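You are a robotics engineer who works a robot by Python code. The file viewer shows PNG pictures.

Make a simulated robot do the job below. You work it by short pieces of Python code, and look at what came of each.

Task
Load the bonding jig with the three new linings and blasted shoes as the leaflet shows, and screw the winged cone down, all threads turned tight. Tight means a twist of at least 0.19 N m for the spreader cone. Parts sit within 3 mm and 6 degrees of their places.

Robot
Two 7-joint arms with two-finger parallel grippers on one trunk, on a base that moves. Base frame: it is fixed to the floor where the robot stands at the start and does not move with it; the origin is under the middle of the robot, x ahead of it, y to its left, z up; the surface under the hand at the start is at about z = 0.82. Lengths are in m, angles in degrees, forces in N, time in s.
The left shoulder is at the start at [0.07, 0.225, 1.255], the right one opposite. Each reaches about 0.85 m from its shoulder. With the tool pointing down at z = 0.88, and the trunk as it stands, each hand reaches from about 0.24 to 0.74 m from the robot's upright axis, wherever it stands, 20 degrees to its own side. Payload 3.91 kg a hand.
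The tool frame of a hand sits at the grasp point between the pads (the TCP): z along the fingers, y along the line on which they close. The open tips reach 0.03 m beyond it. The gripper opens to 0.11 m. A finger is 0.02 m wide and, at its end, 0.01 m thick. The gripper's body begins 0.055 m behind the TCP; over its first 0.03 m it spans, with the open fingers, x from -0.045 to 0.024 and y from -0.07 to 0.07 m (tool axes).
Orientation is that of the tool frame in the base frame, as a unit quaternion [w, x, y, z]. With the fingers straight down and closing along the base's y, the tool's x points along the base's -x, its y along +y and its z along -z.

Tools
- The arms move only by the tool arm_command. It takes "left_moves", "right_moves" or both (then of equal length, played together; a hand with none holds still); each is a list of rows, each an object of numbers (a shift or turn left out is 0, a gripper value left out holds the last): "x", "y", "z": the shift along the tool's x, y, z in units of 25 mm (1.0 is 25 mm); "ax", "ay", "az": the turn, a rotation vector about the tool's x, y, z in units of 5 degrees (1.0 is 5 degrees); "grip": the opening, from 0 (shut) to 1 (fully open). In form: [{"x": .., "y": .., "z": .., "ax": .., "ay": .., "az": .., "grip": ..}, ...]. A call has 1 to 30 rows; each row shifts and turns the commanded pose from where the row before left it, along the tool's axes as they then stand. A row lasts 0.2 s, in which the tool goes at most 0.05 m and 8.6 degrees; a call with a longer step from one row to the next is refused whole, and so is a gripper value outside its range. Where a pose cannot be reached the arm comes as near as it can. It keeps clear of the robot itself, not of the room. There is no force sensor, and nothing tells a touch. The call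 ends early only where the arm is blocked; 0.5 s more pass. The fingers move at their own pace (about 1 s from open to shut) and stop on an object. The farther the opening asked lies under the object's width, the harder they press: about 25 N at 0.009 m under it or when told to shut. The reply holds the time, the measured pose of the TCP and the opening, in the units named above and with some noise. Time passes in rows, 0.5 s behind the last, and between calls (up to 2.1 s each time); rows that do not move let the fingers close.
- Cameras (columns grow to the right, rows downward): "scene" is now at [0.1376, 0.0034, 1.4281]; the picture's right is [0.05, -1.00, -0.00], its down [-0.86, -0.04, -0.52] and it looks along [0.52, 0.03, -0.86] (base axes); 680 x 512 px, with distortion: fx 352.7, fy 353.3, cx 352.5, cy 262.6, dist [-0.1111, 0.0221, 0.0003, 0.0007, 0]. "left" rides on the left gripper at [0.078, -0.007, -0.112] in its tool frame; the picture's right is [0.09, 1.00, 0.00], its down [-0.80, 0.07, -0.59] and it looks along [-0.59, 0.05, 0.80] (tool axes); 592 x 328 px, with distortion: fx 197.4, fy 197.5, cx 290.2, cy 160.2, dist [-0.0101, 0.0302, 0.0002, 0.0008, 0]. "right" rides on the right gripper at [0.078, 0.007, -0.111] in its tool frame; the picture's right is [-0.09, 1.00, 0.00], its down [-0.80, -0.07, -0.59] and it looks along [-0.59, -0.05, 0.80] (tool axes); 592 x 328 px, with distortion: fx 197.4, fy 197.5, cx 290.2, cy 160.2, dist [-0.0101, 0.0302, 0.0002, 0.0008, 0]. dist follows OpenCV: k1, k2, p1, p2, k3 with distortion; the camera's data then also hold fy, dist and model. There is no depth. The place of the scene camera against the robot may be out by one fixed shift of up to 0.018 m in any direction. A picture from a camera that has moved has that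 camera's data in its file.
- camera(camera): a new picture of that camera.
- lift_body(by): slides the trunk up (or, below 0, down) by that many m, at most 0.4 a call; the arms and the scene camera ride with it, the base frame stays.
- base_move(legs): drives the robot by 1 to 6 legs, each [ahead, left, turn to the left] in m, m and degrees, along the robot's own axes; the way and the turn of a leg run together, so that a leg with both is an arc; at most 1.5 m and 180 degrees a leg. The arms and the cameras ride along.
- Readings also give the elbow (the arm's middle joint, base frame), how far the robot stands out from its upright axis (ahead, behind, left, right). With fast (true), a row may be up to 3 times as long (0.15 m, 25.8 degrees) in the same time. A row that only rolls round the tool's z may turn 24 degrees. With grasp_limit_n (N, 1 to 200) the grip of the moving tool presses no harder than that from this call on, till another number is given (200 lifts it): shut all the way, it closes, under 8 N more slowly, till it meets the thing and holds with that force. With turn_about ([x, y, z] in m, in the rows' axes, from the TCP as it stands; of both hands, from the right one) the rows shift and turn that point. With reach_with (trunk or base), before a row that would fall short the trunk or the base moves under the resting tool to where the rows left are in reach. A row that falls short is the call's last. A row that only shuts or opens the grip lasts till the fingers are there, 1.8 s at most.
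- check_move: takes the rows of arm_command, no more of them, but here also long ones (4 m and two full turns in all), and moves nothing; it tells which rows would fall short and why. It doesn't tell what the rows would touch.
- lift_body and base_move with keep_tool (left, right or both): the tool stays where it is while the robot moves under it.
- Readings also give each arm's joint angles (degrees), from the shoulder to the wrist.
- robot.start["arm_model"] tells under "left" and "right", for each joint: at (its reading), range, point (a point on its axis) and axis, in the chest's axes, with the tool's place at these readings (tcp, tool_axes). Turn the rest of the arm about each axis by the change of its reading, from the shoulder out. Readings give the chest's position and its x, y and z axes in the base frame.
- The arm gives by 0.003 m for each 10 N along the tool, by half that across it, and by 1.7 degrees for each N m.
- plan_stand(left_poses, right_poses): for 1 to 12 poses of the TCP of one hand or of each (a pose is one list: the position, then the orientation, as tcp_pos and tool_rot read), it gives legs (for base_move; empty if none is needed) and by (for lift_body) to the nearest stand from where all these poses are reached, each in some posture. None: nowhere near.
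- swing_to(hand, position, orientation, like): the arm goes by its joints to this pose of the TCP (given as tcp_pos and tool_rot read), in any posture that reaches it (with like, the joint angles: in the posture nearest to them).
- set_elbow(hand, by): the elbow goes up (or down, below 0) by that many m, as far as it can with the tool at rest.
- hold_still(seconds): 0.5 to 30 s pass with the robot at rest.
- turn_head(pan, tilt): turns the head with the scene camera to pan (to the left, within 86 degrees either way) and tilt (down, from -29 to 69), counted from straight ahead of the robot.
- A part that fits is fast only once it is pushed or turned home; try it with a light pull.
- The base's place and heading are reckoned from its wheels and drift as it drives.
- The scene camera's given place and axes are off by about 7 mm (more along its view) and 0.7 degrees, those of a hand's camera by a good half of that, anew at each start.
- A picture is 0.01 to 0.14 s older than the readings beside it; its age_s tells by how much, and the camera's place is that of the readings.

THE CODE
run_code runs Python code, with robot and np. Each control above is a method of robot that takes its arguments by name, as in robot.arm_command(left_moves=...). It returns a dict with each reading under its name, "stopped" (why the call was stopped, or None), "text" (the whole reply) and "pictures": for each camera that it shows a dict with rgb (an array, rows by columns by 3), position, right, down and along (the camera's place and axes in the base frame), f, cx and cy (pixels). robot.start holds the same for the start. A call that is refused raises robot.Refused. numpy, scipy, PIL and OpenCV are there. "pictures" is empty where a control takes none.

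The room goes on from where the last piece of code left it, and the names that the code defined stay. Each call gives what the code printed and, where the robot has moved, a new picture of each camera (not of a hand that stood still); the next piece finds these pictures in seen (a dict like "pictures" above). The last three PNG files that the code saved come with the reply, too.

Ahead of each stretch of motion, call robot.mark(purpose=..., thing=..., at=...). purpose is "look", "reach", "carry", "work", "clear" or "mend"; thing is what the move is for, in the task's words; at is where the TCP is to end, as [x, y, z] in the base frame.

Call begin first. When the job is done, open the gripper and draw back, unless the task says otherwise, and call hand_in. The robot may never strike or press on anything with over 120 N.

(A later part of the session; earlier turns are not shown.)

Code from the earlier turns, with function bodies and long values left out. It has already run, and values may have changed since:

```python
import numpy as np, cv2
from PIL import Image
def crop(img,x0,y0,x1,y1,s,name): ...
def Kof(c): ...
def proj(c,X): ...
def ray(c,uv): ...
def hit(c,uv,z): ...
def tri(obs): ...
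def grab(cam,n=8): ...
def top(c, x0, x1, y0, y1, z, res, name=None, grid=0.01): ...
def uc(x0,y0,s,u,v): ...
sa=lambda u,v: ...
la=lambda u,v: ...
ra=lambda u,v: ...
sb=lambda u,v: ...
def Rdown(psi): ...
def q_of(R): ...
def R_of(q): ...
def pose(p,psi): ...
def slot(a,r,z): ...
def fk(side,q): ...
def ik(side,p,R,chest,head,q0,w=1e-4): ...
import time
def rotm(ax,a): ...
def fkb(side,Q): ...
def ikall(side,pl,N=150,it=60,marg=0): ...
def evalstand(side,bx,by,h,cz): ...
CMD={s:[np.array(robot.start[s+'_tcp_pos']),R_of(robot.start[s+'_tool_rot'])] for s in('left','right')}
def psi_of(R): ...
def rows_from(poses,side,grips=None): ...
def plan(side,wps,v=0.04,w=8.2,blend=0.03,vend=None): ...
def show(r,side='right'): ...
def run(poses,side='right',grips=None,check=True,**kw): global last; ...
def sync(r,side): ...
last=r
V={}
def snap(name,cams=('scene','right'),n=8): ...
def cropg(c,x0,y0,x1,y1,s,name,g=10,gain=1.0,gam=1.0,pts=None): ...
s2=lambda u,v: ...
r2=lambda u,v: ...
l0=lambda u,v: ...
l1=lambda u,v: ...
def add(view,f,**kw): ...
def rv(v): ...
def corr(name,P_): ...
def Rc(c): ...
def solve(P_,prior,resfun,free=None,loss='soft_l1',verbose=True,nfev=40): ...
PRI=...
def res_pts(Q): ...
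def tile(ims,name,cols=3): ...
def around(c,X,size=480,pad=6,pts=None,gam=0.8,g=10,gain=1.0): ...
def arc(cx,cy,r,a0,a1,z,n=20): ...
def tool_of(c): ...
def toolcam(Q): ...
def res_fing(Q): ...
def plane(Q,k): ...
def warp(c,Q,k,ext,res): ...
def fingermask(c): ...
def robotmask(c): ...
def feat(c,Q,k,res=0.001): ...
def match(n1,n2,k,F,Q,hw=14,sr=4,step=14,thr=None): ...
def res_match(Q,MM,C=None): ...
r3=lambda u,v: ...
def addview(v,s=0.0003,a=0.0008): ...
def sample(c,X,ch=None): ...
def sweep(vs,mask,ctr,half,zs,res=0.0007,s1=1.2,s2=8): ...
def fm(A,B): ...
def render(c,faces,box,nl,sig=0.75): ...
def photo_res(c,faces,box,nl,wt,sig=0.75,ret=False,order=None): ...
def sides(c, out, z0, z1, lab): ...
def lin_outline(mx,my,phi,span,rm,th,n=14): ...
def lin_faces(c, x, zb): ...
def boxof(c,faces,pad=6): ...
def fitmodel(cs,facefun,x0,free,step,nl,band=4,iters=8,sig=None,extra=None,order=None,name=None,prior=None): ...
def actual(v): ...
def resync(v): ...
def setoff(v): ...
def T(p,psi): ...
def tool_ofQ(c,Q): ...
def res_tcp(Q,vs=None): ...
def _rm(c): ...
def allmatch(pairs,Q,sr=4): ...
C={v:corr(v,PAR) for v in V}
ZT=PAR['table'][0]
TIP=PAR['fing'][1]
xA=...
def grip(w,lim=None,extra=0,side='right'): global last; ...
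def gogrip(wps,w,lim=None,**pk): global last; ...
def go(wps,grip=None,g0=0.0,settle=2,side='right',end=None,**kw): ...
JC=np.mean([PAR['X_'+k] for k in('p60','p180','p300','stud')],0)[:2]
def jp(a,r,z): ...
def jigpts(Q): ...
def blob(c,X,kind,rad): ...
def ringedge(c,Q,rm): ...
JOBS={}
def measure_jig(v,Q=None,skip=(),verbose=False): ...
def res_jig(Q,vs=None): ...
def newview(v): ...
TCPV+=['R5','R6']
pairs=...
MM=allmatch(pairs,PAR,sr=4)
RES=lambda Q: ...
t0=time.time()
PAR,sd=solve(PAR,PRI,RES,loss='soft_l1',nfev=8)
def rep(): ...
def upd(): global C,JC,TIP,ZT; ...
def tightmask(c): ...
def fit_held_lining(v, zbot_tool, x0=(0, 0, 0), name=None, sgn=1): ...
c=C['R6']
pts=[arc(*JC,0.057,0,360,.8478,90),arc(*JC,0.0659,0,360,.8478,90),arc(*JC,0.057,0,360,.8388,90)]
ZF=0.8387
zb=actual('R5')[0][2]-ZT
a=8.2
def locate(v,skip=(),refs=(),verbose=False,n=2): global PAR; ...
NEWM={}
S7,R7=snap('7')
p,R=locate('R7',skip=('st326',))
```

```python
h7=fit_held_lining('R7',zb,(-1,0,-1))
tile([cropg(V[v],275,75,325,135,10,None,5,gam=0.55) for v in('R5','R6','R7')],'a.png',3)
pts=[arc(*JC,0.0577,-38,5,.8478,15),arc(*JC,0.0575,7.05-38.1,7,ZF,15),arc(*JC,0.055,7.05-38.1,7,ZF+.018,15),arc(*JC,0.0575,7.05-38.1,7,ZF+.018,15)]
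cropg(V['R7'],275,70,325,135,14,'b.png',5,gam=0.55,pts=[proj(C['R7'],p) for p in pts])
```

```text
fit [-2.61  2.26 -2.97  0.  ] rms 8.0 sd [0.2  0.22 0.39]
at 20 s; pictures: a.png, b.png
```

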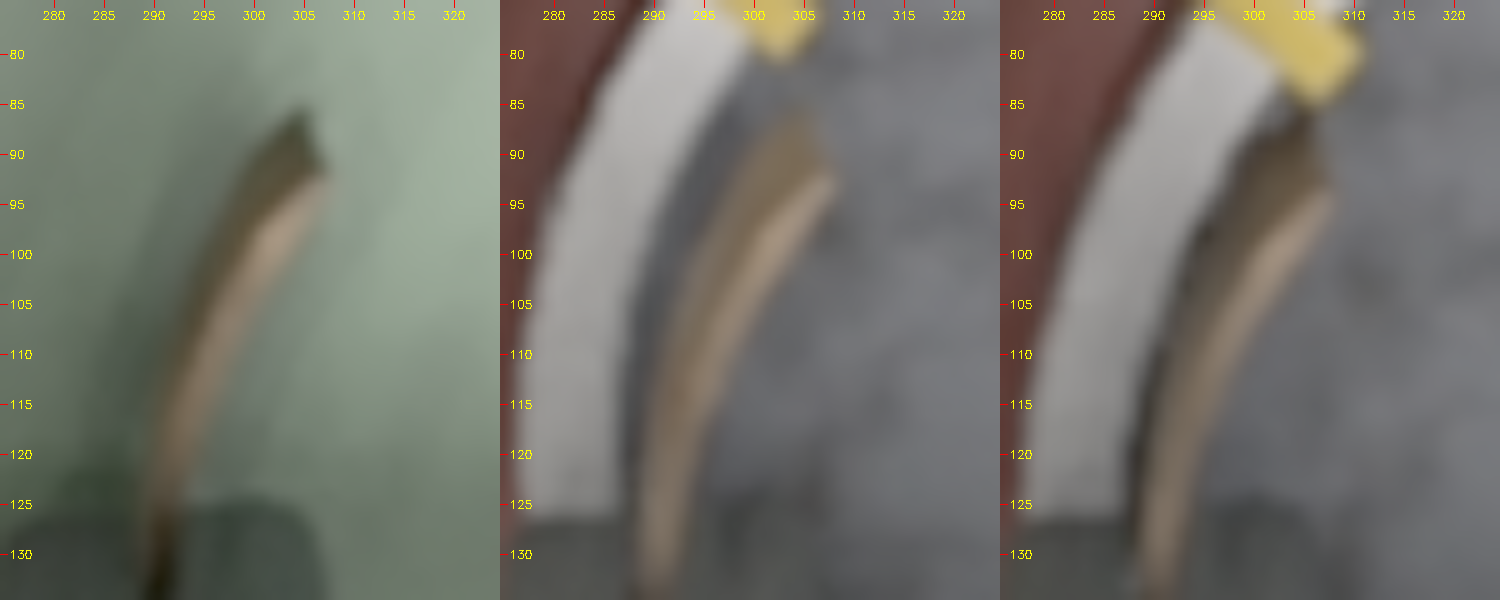

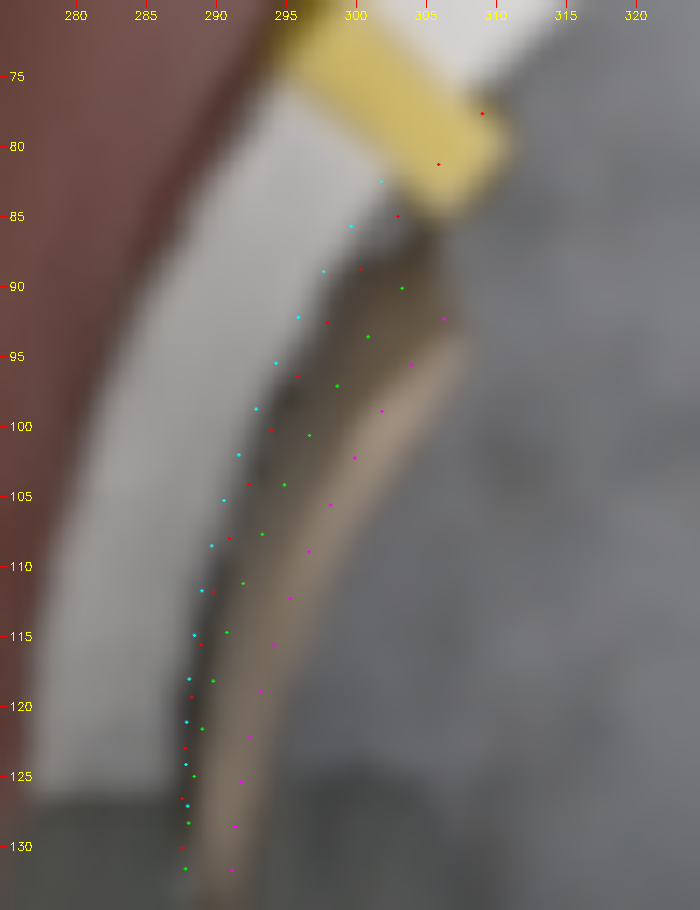

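```python
p,R=CMD['right'];u=np.array([np.cos(np.radians(8)),np.sin(np.radians(8)),0])
robot.mark(purpose='clear',thing='first lining',at=list(jp(8.2,0.056,0.879)))
r=gogrip([(p+u*0.0005+[0,-0.0003,0],psi_of(R)+0.7)],0.012)
S8,R8=snap('8');p,R=locate('R8',skip=('st326',));print('r',np.hypot(*(p[:2]-JC)),np.degrees(np.arctan2(*(p[:2]-JC)[::-1])))
pts=[arc(*JC,0.0577,-38,50,.8478,25),arc(*JC,0.055,7.05-38.1,7.05+38.1,ZF+.018,25),arc(*JC,0.0575,7.05-38.1,7.05+38.1,ZF+.018,25)]
cropg(V['R8'],265,70,345,190,9,'b.png',5,gam=0.55,pts=[proj(C['R8'],p) for p in pts])
```

```text
t 21.0 stopped None p [455.  241.6 878.7] psi -80.3 zaxis [-0.0002  0.0028] w 12.4 err [-0.5 -0.7  0.9] q [96.9, 3.5, -119.4, 93.9, -60.4, 4.8, 99.8] chest [0.0793, 0.083, 1.2549]
R8 shift [ 0.7 -0.3  0.5  0.5  0.7  0.2] sd [0.1  0.09 0.17 0.97 0.95 0.84] pts ['st168', 'st203', 'st292', 'p180', 'p300', 'stud', 'bnl', 'bfr'] edge 45 []
actual [455.5 240.8 878.5] psi -80.30 tilt [0.02 0.14] vs cmd [ 0.  -1.5  0.7] dpsi 0.12
r 0.055558855900050844 8.566756103663716
at 21 s; pictures: scene, right, b.png
```

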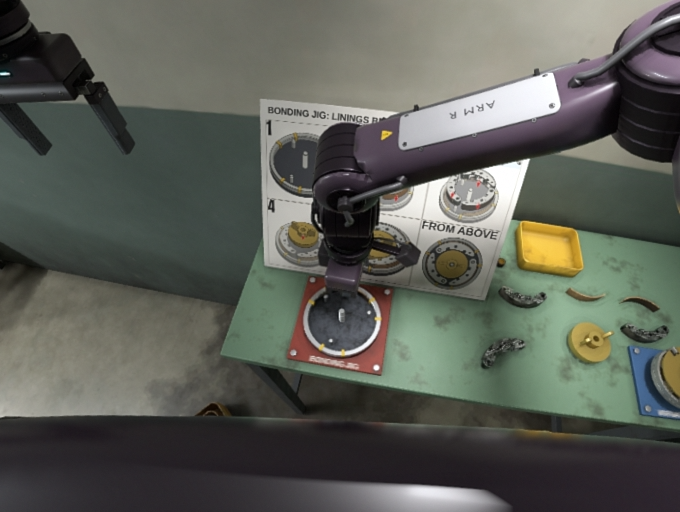

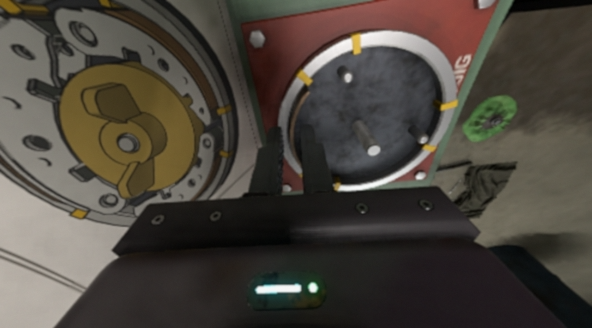

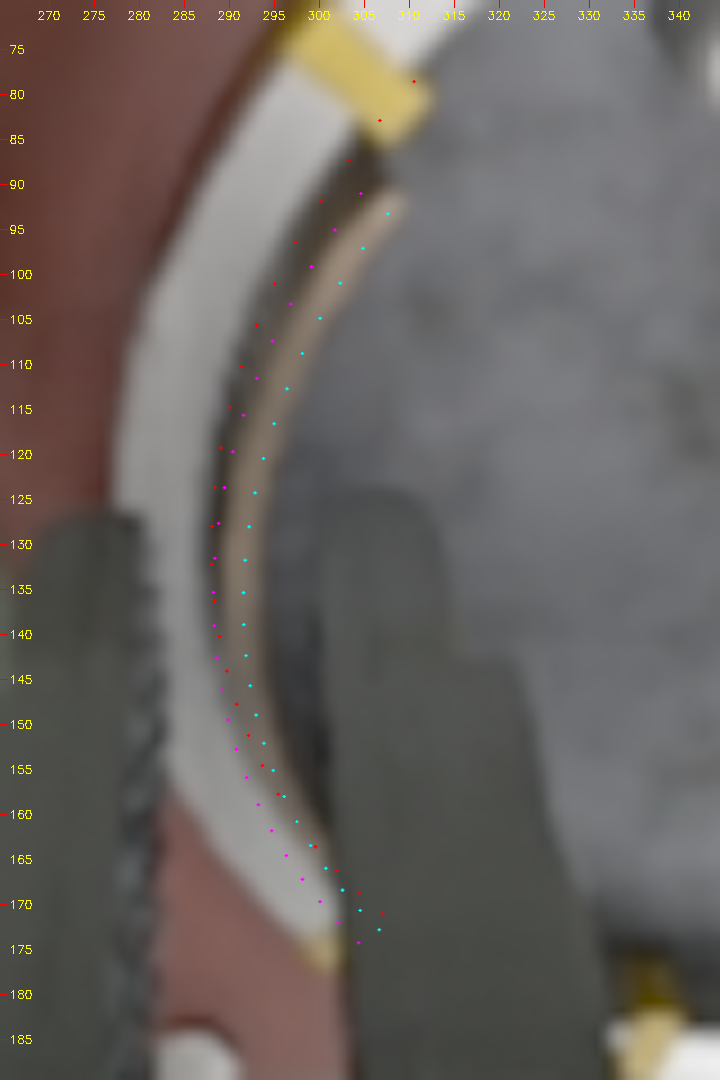

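```python
def lin_faces2(c,x): return lin_faces(c,x[:7],x[7]/1e3)
st=[.3,.3,.5,.6,1,.3,.5,.5]
x8=fitmodel([C[v] for v in('R4','R3','S2','S0','R0','L1')],lin_faces2,np.r_[xA,ZT*1e3],list(range(8)),st,3,order=[2,2,1],iters=10,name='a.png')
x9=fitmodel([C[v] for v in('R4','R3','R0','R2')],lin_faces2,x8,list(range(8)),st,3,order=[2,2,1],iters=8)
for m in MM:
    if m['k']=='table' and m['a'][0]=='R' or m['b'] in('R3','R4','R5'):
        rr=res_match(PAR,[m]).reshape(2,-1)*m['s']*1000;print(m['a'],m['b'],m['k'],len(m['s']),np.round(np.median(rr,1),2),np.round(rr.std(1),2))
```

```text
fit [429.76  78.09 -11.29  76.49  56.16   2.42  18.29 820.63] rms 5.1 sd [0.04 0.07 0.08 0.24 0.19 0.07 0.17 0.13]
fit [429.73  78.18 -11.39  76.97  55.57   2.44  17.37 820.56] rms 4.5 sd [0.08 0.18 0.13 0.47 0.41 0.1  0.34 0.38]
S2 R3 table 3 [-0.23  0.25] [0.52 0.36]
R2 R3 table 9 [ 0.04 -0.27] [0.36 0.48]
R1 R0 table 16 [ 0.   -0.18] [0.42 0.29]
R4 R3 table 5 [0.48 0.02] [0.37 0.54]
R4 R2 table 4 [-0.09 -0.16] [0.52 0.17]
R5 R4 table 4 [0.08 0.11] [0.25 0.11]
R5 R3 table 5 [0.39 0.09] [0.33 0.49]
R5 R2 table 4 [ 0.18 -0.36] [0.66 0.22]
S0 R3 leaf 36 [-0.05 -0.01] [0.12 0.12]
S2 R3 leaf 10 [ 0.05 -0.11] [0.09 0.09]
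R2 R3 leaf 36 [-0.03  0.05] [0.11 0.07]
R0 R3 leaf 36 [-0.07 -0.04] [0.17 0.24]
R4 R3 leaf 17 [-0.02  0.02] [0.08 0.04]
S0 R4 leaf 14 [0.04 0.03] [0.12 0.06]
S2 R4 leaf 3 [ 0.05 -0.29] [0.08 0.04]
R5 R4 leaf 13 [0.01 0.01] [0.05 0.03]
R5 R3 leaf 18 [-0.04  0.03] [0.07 0.04]
at 21 s; pictures: a.png
```

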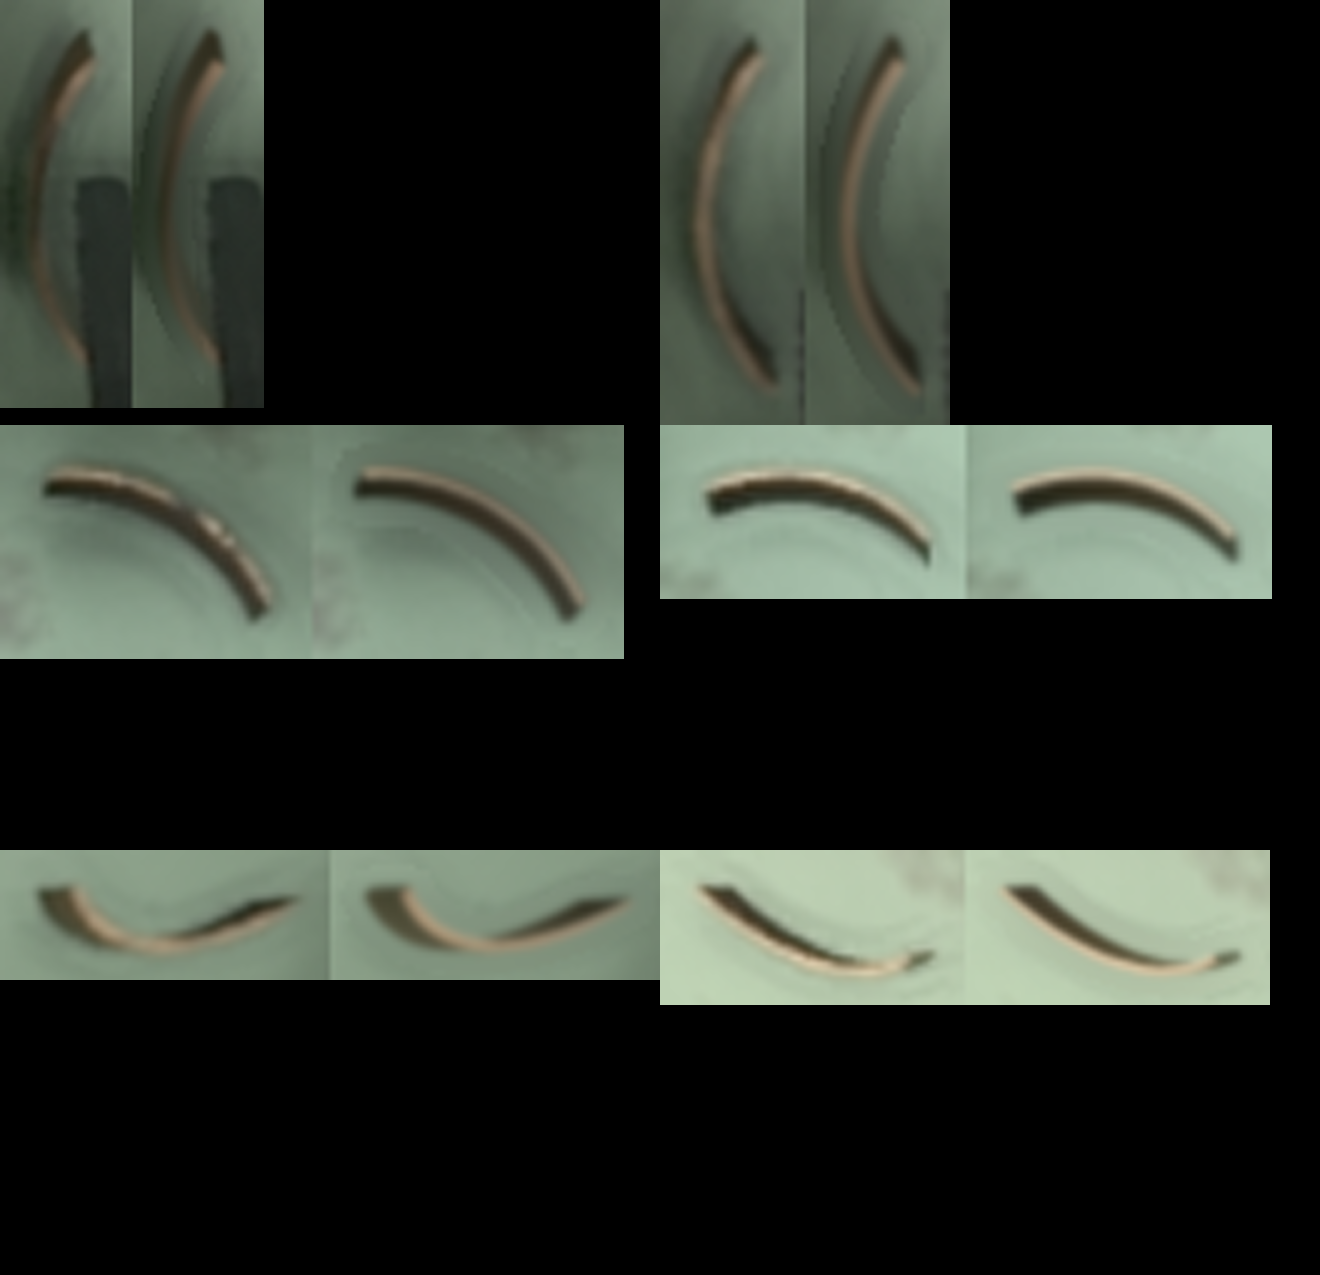

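```python
def polar(c,z,a0,a1,r0,r1,name=None,res=0.0001,gam=0.6,ctr=None):
    ctr=JC if ctr is None else ctr
    a=np.radians(np.arange(a0,a1,0.1));r=np.arange(r1,r0,-res);Rr,A=np.meshgrid(r,a,indexing='ij')
    im=sample(c,np.c_[ctr[0]+(Rr*np.cos(A)).ravel(),ctr[1]+(Rr*np.sin(A)).ravel(),np.full(A.size,z)]).reshape(A.shape+(3,))
    im=(255*(im.clip(0,255)/255)**gam).astype(np.uint8).copy()
    for rr in np.arange(np.ceil(r0*1000/2)*2,r1*1000,2):
        y=int(round((r1-rr/1000)/res))
        for x in range(0,im.shape[1],50): cv2.line(im,(x,y),(x+3,y),(255,0,0),1)
        cv2.putText(im,'%d'%rr,(6,y+4),0,0.35,(255,255,0),1)
    for aa in np.arange(np.ceil(a0/10)*10,a1,10): x=int((aa-a0)*10);cv2.line(im,(x,0),(x,8),(255,0,0),1);cv2.putText(im,'%d'%aa,(x-8,20),0,0.35,(255,255,0),1)
    if name: Image.fromarray(im).save(name)
    return im
tile([polar(C['R8'],ZF+h,-45,60,.046,.066) for h in(.014,.016,.018)]+[polar(C['R8'],.8478,-45,60,.046,.068),polar(C['R8'],ZF,-45,60,.046,.066)],'a.png',1)
```

```text
at 21 s; pictures: a.png
```

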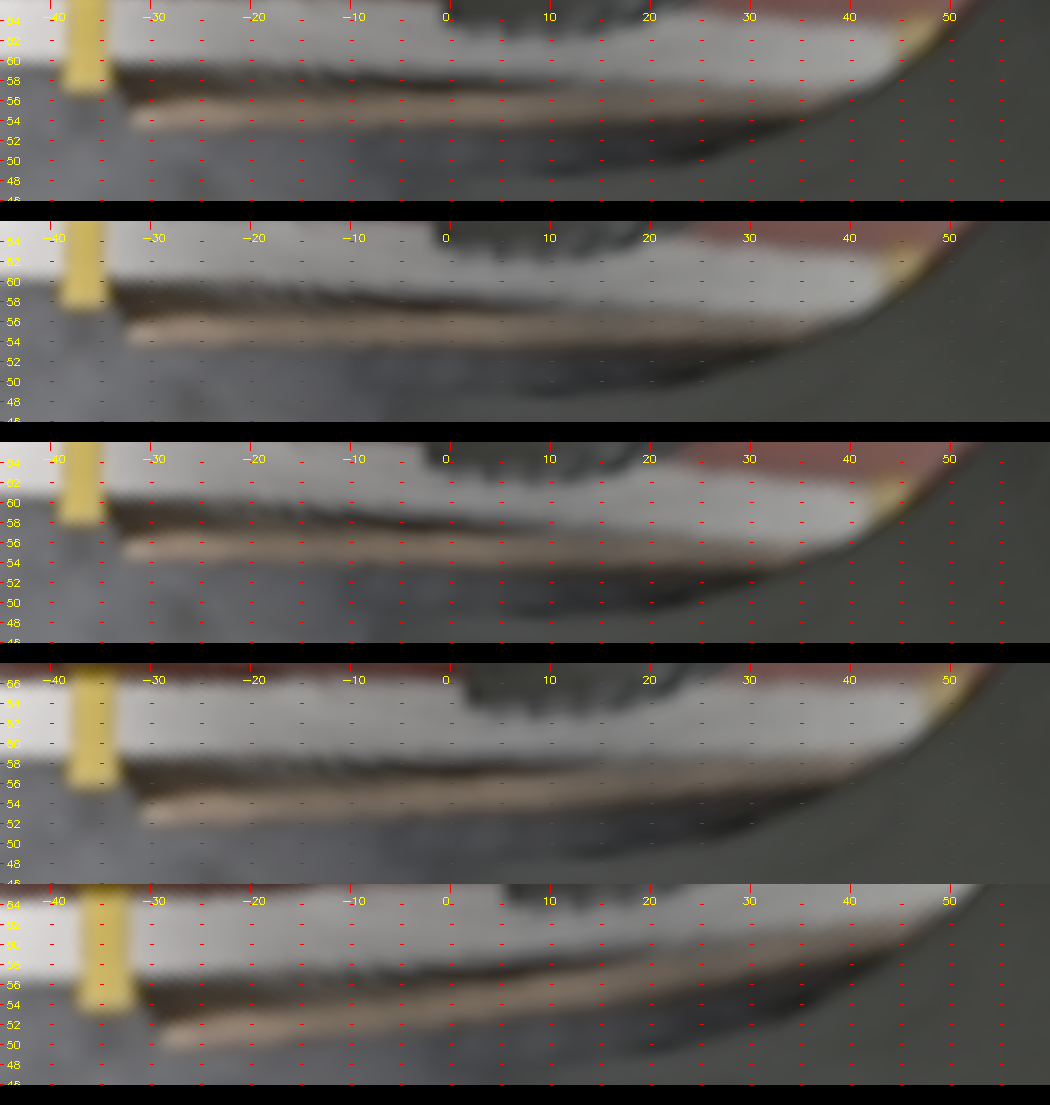

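```python
ext=(0.015,0.145,-0.19,-0.06);res=0.0001
ims={v:warp(C[v],PAR,'leaf',ext,res) for v in('R3','R4','R5','R2')}
im=ims['R3'][0][::-1,::-1].copy()
# pin centres from the earlier crop (0.14 mm px)
k=1.4;g=im.mean(2)
def cen(u,v,r=40):
    sub=g[int(v)-r:int(v)+r+1,int(u)-r:int(u)+r+1];yy,xx=np.mgrid[-r:r+1,-r:r+1];w=(np.percentile(sub,80)-sub-15).clip(0)*(np.hypot(xx,yy)<r);return np.array([int(u)+(w*xx).sum()/w.sum(),int(v)+(w*yy).sum()/w.sum()])
Image.fromarray(np.clip(im*1.3,0,255).astype(np.uint8)).save('a.png')
o,e1,e2,n=plane(PAR,'leaf')
```

```text
at 21 s; pictures: a.png
```

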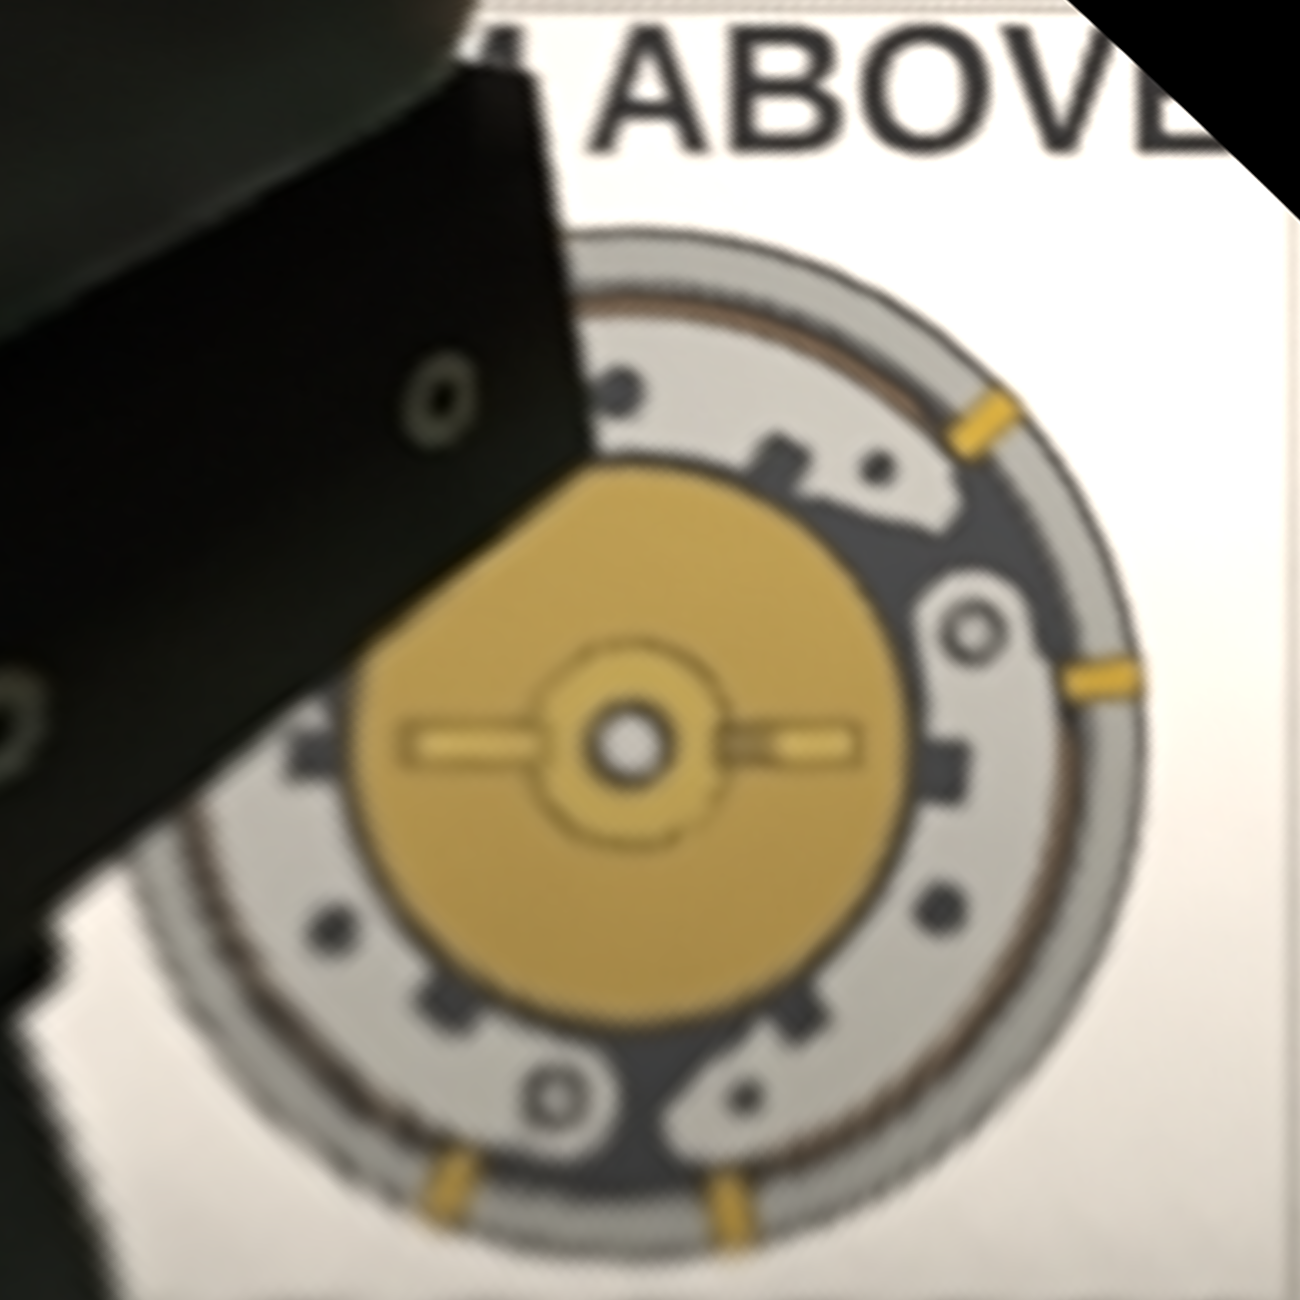

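```python
p,R=CMD['right'];u=np.array([np.cos(np.radians(8)),np.sin(np.radians(8)),0])
robot.mark(purpose='work',thing='first lining',at=list(jp(8.2,0.061,0.879)))
r=go([(p+u*0.0053,psi_of(R)-0.8)],v=0.003)
S9,R9=snap('9');p,R=locate('R9',skip=('st326',));print('r',np.hypot(*(p[:2]-JC)),np.degrees(np.arctan2(*(p[:2]-JC)[::-1])))
tile([polar(C['R9'],ZF+h,-45,60,.046,.066) for h in(.016,)]+[polar(C['R9'],.8478,-45,60,.046,.068)],'a.png',1)
cropg(V['R9'],265,70,345,190,9,'b.png',5,gam=0.55)
```

```text
t 22.1 stopped None p [459.9 241.  877.8] psi -81.1 zaxis [-0.0002  0.0028] w 12.4 err [-0.8 -2.1  0. ] q [96.8, 3.6, -119.4, 93.1, -60.6, 5.1, 99.9] chest [0.0794, 0.0829, 1.255]
R9 shift [ 0.6 -1.2 -0.   0.1  0.4  0.7] sd [0.1  0.09 0.18 0.97 0.94 0.83] pts ['st168', 'st203', 'st292', 'p180', 'p300', 'stud', 'bfl', 'bnl', 'bfr'] edge 41 []
actual [459.9 240.9 878.4] psi -81.13 tilt [-0.03  0.13] vs cmd [-0.8 -2.2  0.7] dpsi 0.09
r 0.05988083361631377 7.99328600017397
at 22 s; pictures: scene, right, a.png, b.png
```

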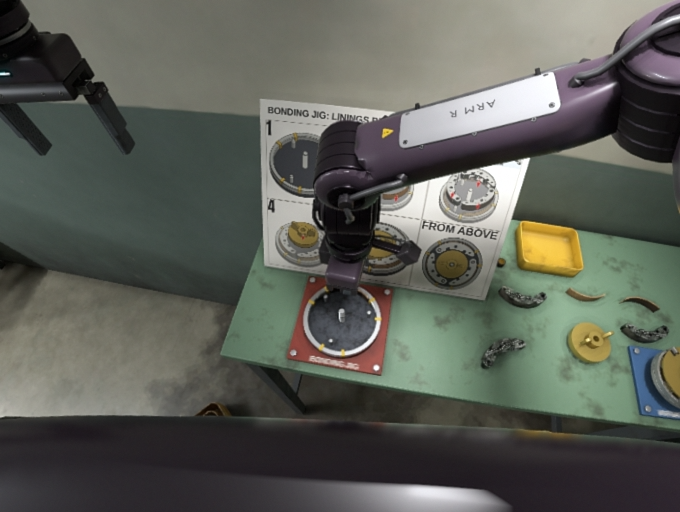

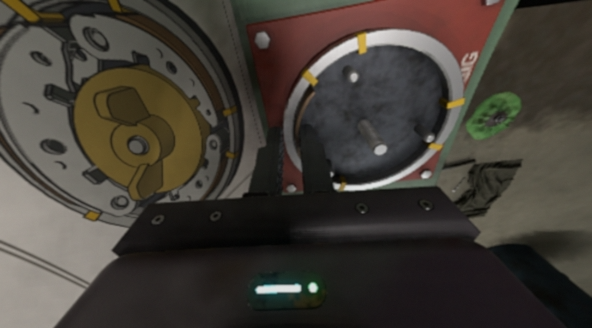

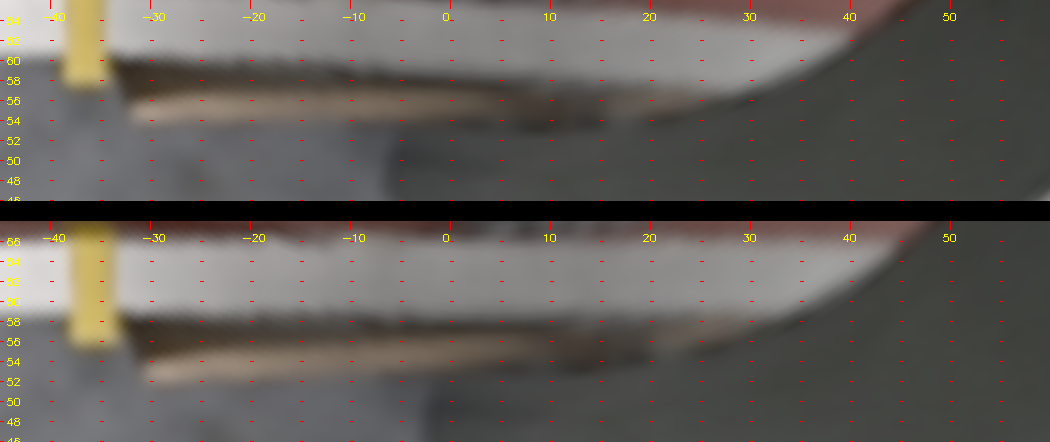

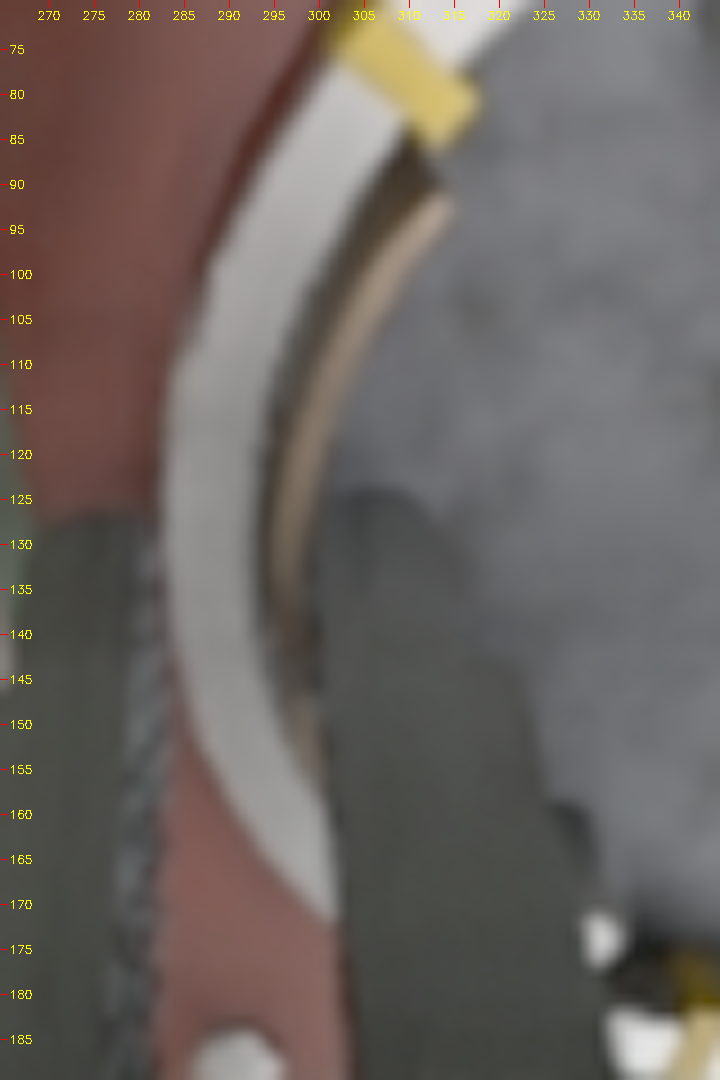

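```python
LS=[76.5,56.0,2.4,16.8]
sc=lambda u,v: uc(350,140,5,u,v)
def guess(c,e1,e2,sgn):
    a,b=hit(c,e1,ZT+.016)[0],hit(c,e2,ZT+.016)[0];d=(b-a)[:2];n=np.array([-d[1],d[0]])/np.linalg.norm(d)*sgn;m=(a+b)[:2]/2+n*0.012
    return [m[0]*1e3,m[1]*1e3,np.degrees(np.arctan2(n[1],n[0]))]+LS
gB=guess(C['S0'],sc(403,333),sc(560,314),-1);gC=guess(C['S0'],sc(643,318),sc(803,307),1);print(gB,gC)
st=[.4,.4,.6,.6,1,.3,.5]
xB=fitmodel([C[v] for v in('S0','S6','L0','R0','R1')],lambda c,x:lin_faces(c,x,ZT),gB,[0,1,2],st,3,order=[2,2,1],name='a.png')
xC=fitmodel([C[v] for v in('S0','S6','L0','R0','R1')],lambda c,x:lin_faces(c,x,ZT),gC,[0,1,2],st,3,order=[2,2,1],name='b.png')
top(C['S0'],0.40,0.80,-0.50,0.10,ZT+0.016,0.0004,'c.png',0.02);
```

```text
[np.float64(611.7357307416942), np.float64(-177.66978621795454), np.float64(-168.59441278203872), 76.5, 56.0, 2.4, 16.8] [np.float64(647.1335337176525), np.float64(-280.27563579833395), np.float64(8.058631397668915), 76.5, 56.0, 2.4, 16.8]
fit [ 611.54 -176.81 -169.21   76.5    56.      2.4    16.8 ] rms 5.2 sd [0.09 0.15 0.2 ]
fit [ 649.08 -282.4     4.6    76.5    56.      2.4    16.8 ] rms 5.1 sd [0.06 0.08 0.12]
at 22 s; pictures: a.png, b.png, c.png
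```

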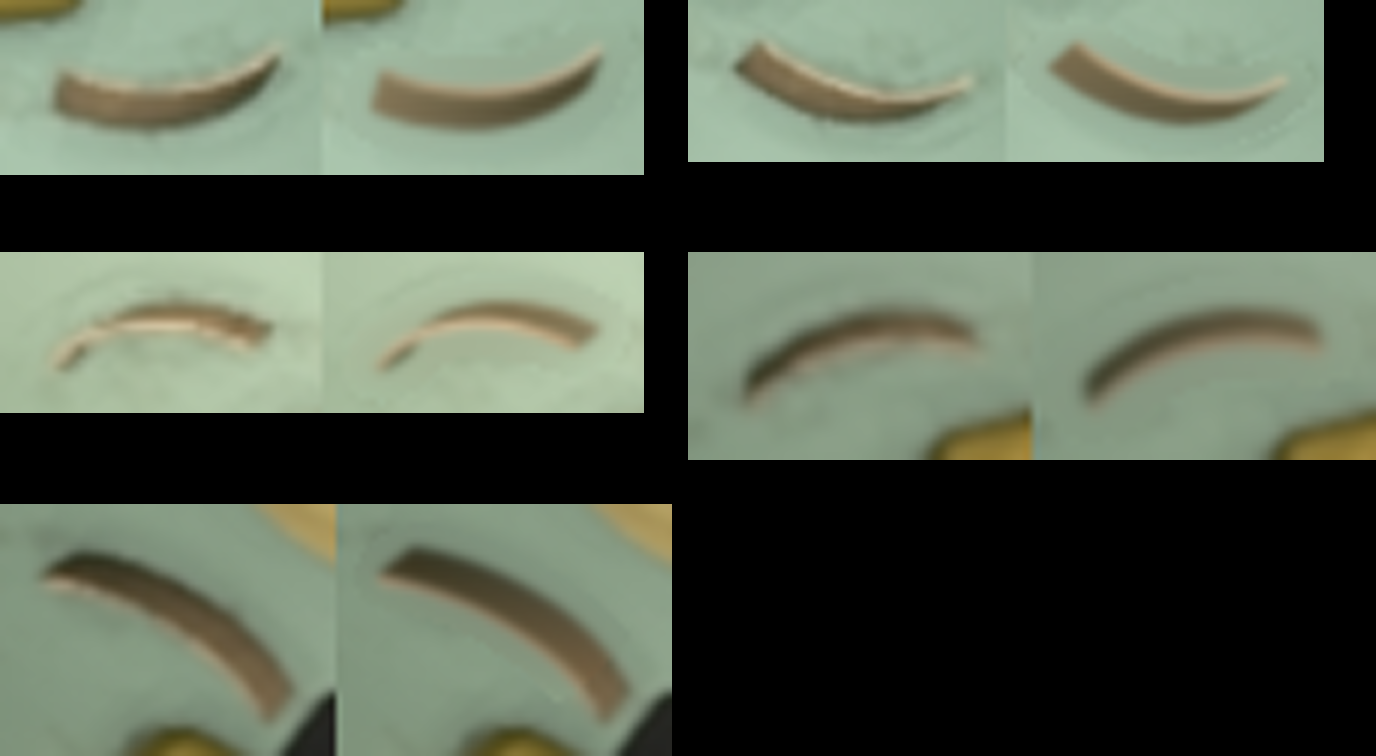

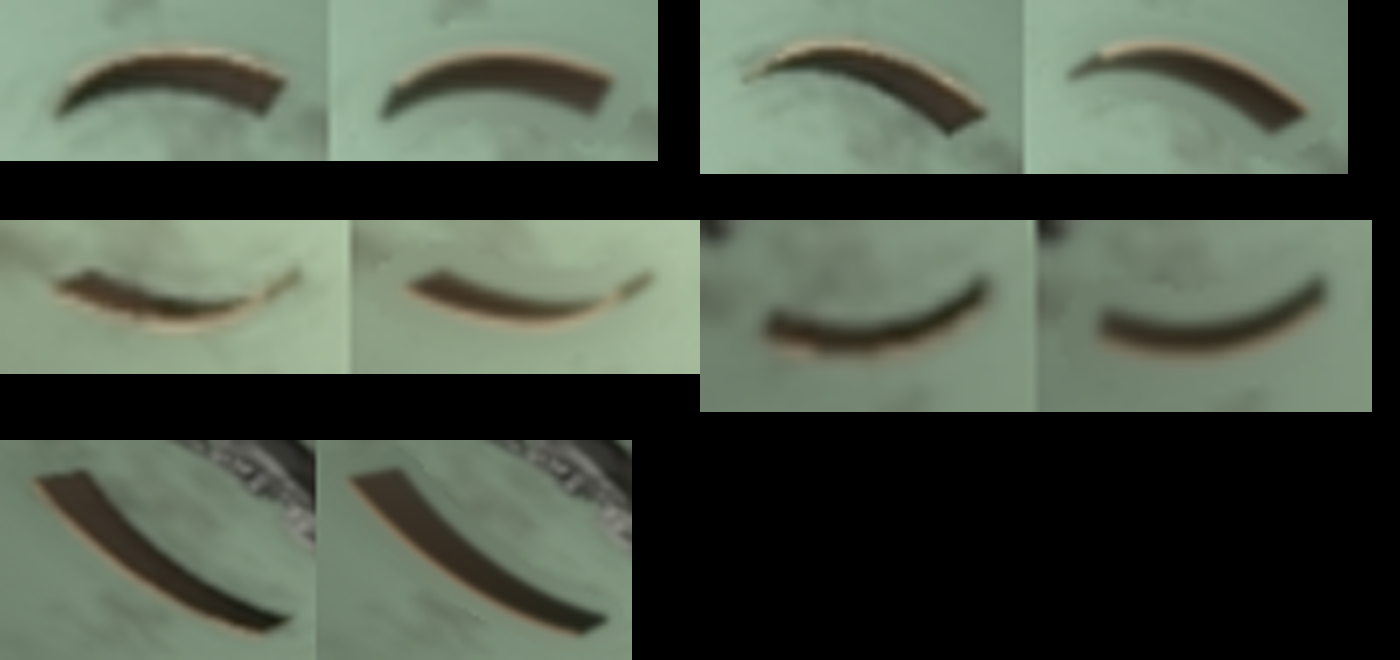

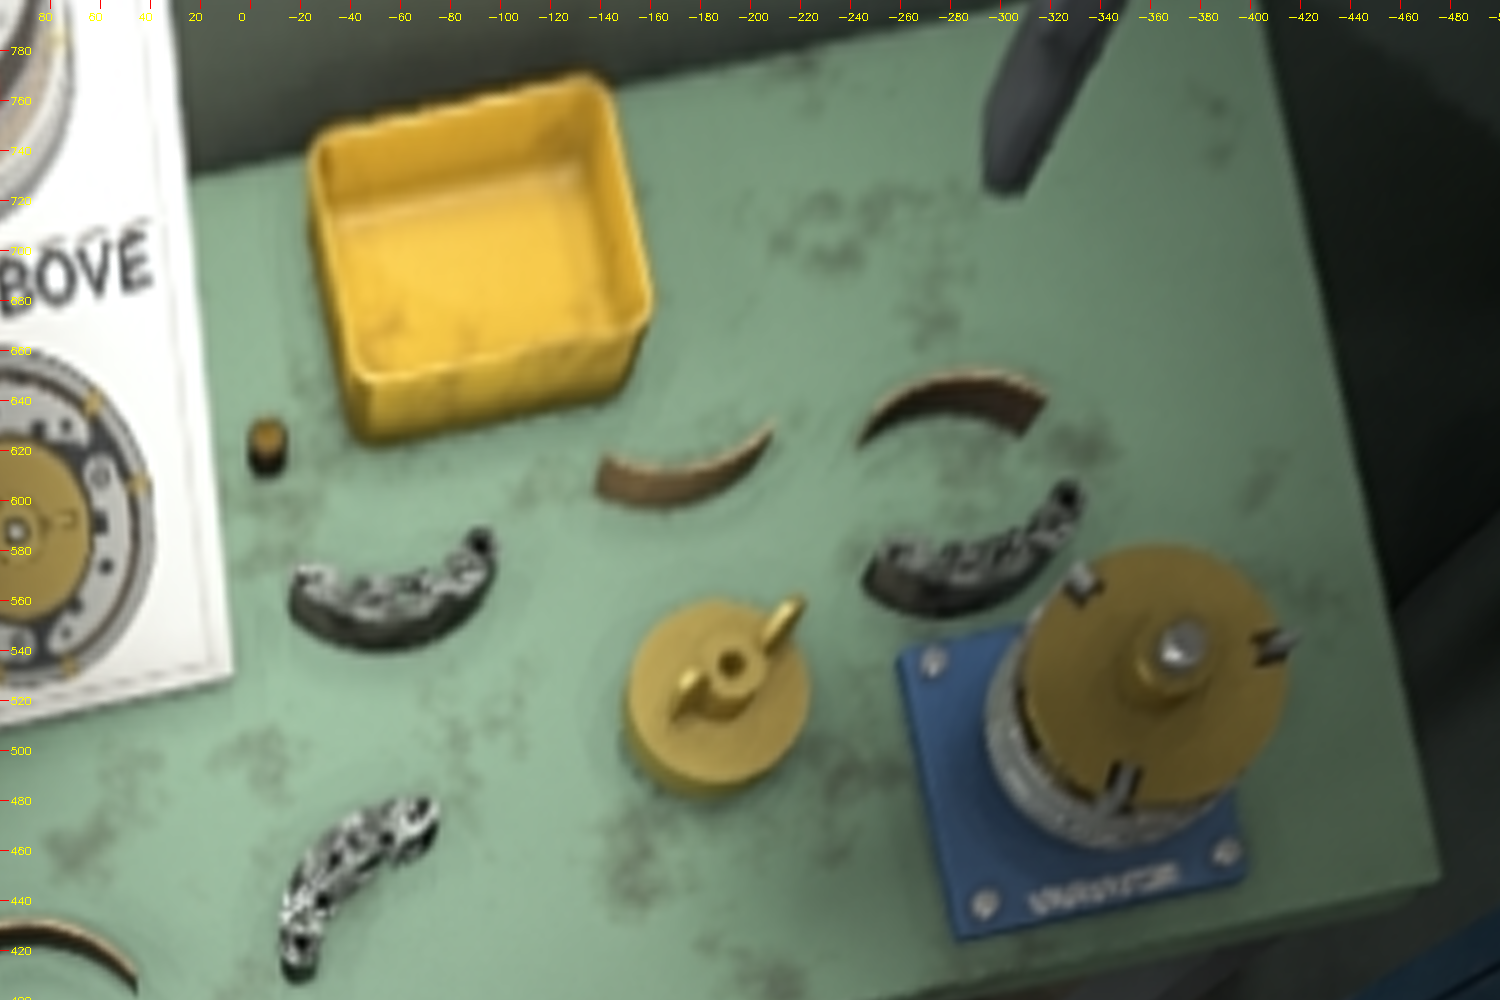

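```python
def hullpts(w):
    P_=[]
    for x in(-.045,.024):
        for y in(-.072,0,.072):
            for z in(-.055,-.085,-.13): P_.append([x,y,z])
    for x in(-.01,.01):
        for s in(-1,1): P_+= [[x,s*(w/2+.011),.03],[x,s*(w/2+.022),0]]
    for x in(.06,.115):
        for y in(-.03,.035):
            for z in(-.10,-.15): P_.append([x,y,z])
    for a in np.arange(0,6.28,.785): P_.append([.055*np.cos(a),.055*np.sin(a),-.19])
    return np.array(P_)
def leafclear(ps,w=0.03):
    o,e1,e2,n=plane(PAR,'leaf');H=hullpts(w);best=1
    for p,R in ps:
        X=p+H@R.T-o;a=X@e1;b=X@e2;d=X@n*np.sign(n[2])   # d>0: in front of the sheet
        db=np.maximum(0,np.maximum(-0.205-b,b-0.225));da=np.maximum(0,a-0.315)
        best=min(best,np.where((db==0)&(da==0),d,np.sqrt(np.maximum(d,0)**2+db**2+da**2)).min())
    return best
OFF=[np.array([0.0,-0.0015,0.0006]),0.1]
p,R=CMD['right'];a0=psi_of(R)
wps=[(p-u*0.004+[0,0,0.05],a0),([0.47,0.03,0.945],a0),([0.56,-0.11,0.94],-80),T([xB[0]/1e3,xB[1]/1e3,0.925],-79.2),T([xB[0]/1e3,xB[1]/1e3,0.90],-79.2)]
print(leafclear(plan('right',wps,blend=0.04)))
robot.mark(purpose='reach',thing='second lining',at=[0.6115,-0.1768,0.861])
r=go(wps,grip=0.024,g0=0.3,blend=0.04)
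S10,R10=snap('10');locate('R10',skip=None,refs=('R0','R1','S0','S6'))
xB2=fitmodel([C['R10']],lambda c,x:lin_faces(c,x,ZT),xB,[0,1,2],st,3,order=[2,2,1],name='a.png')
```

```text
0.020174030255834897
t 26.4 stopped None p [ 612.4 -178.2  899.7] psi -79.3 zaxis [ 0. -0.] w 24.4 err [ 0.9 -2.9  0.3] q [105.6, 74.5, -126.3, 99.7, -68.3, 0.5, 32.7] chest [0.0786, 0.0802, 1.2568]
R10 shift [-0.4 -0.4  0.6 -0.3  0.3  0.1] sd [0.44 0.31 0.47 1.07 1.02 0.99] pts None edge 0 [('R0', 'table', 8), ('R1', 'table', 6)]
actual [ 611.4 -178.1  900.6] psi -79.30 tilt [-0.08  0.1 ] vs cmd [-0.1 -2.7  1.2] dpsi 0.00
fit [ 612.6  -177.05 -167.94   76.5    56.      2.4    16.8 ] rms 5.9 sd [0.13 0.29 0.31]
at 26 s; pictures: scene, right, a.png
```

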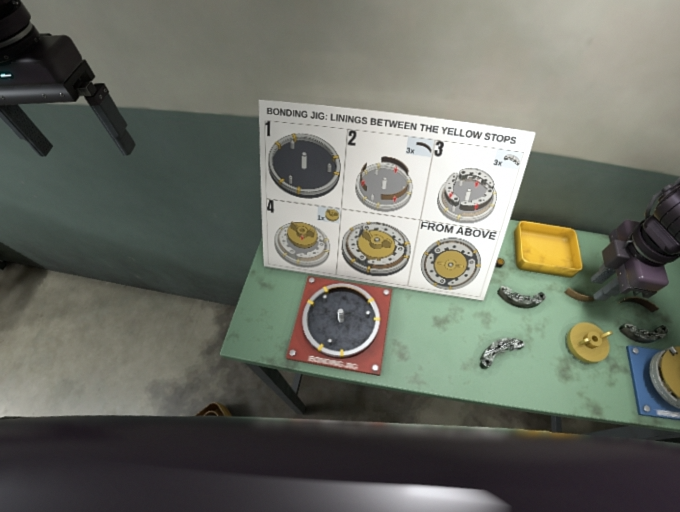

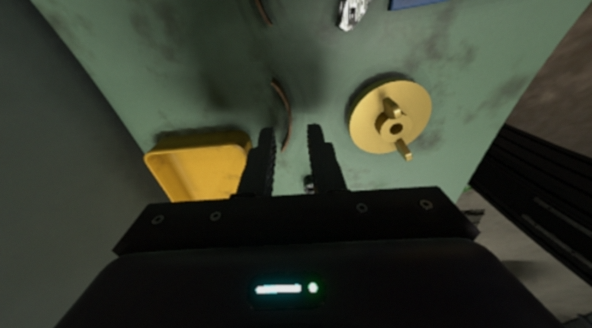

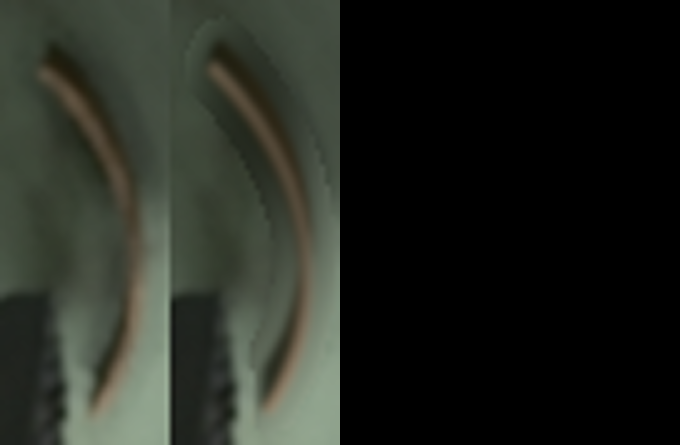

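```python
def gogrip(wps,w,lim=None,settle=2,pre=None,**pk):
    global last
    ps=plan('right',wps,**pk);rows=rows_from(ps,'right')
    if pre is not None: rows[0]['grip']=pre/0.11
    rows+=[{} for _ in range(settle)]+[{'grip':w/0.11}]
    kw={} if lim is None else {'grasp_limit_n':lim}
    r=robot.arm_command(right_moves=rows,**kw);last=r;CMD['right']=[ps[-1][0].copy(),ps[-1][1].copy()];show(r)
    if r['stopped']: print(r['text'])
    return r
OFF=[np.array([0.0001,-0.0024,0.0008]),0.0]
r=gogrip([T([0.613,-0.177,0.8608],-78.3)],0,12,pre=0.016,v=0.018)
S11,R11=snap('11');locate('R11',skip=None,refs=('R0','R1','R10'))
zb=actual('R11')[0][2]-ZT;print(zb)
xA=np.r_[xA[:3],LS]
hB=fit_held_lining('R11',zb,(0,0,0),'b.png',sgn=-1)
cropg(R11,230,70,350,200,7,'a.png',gam=0.6)
```

```text
t 28.7 stopped None p [ 613.2 -176.4  860.8] psi -78.2 zaxis [-0.0031  0.0025] w 2.6 err [ 0.3 -1.8  0.8] q [98.2, 72.2, -125.0, 96.5, -62.4, -0.4, 31.3] chest [0.0789, 0.0796, 1.2541]
R11 shift [-1.5  1.8  0.9 -0.3  1.2  0.1] sd [0.26 0.2  0.27 1.05 1.01 0.91] pts None edge 0 [('R0', 'table', 6), ('R1', 'table', 7), ('R10', 'table', 12)]
actual [ 612.6 -176.   861.5] psi -78.28 tilt [0.01 0.24] vs cmd [-0.3 -1.4  1.5] dpsi 0.02
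0.04076965667916277
fit [-1.82  2.4  -1.46  0.  ] rms 2.2 sd [0.43 0.65 1.17]
at 29 s; pictures: scene, right, b.png, a.png
```

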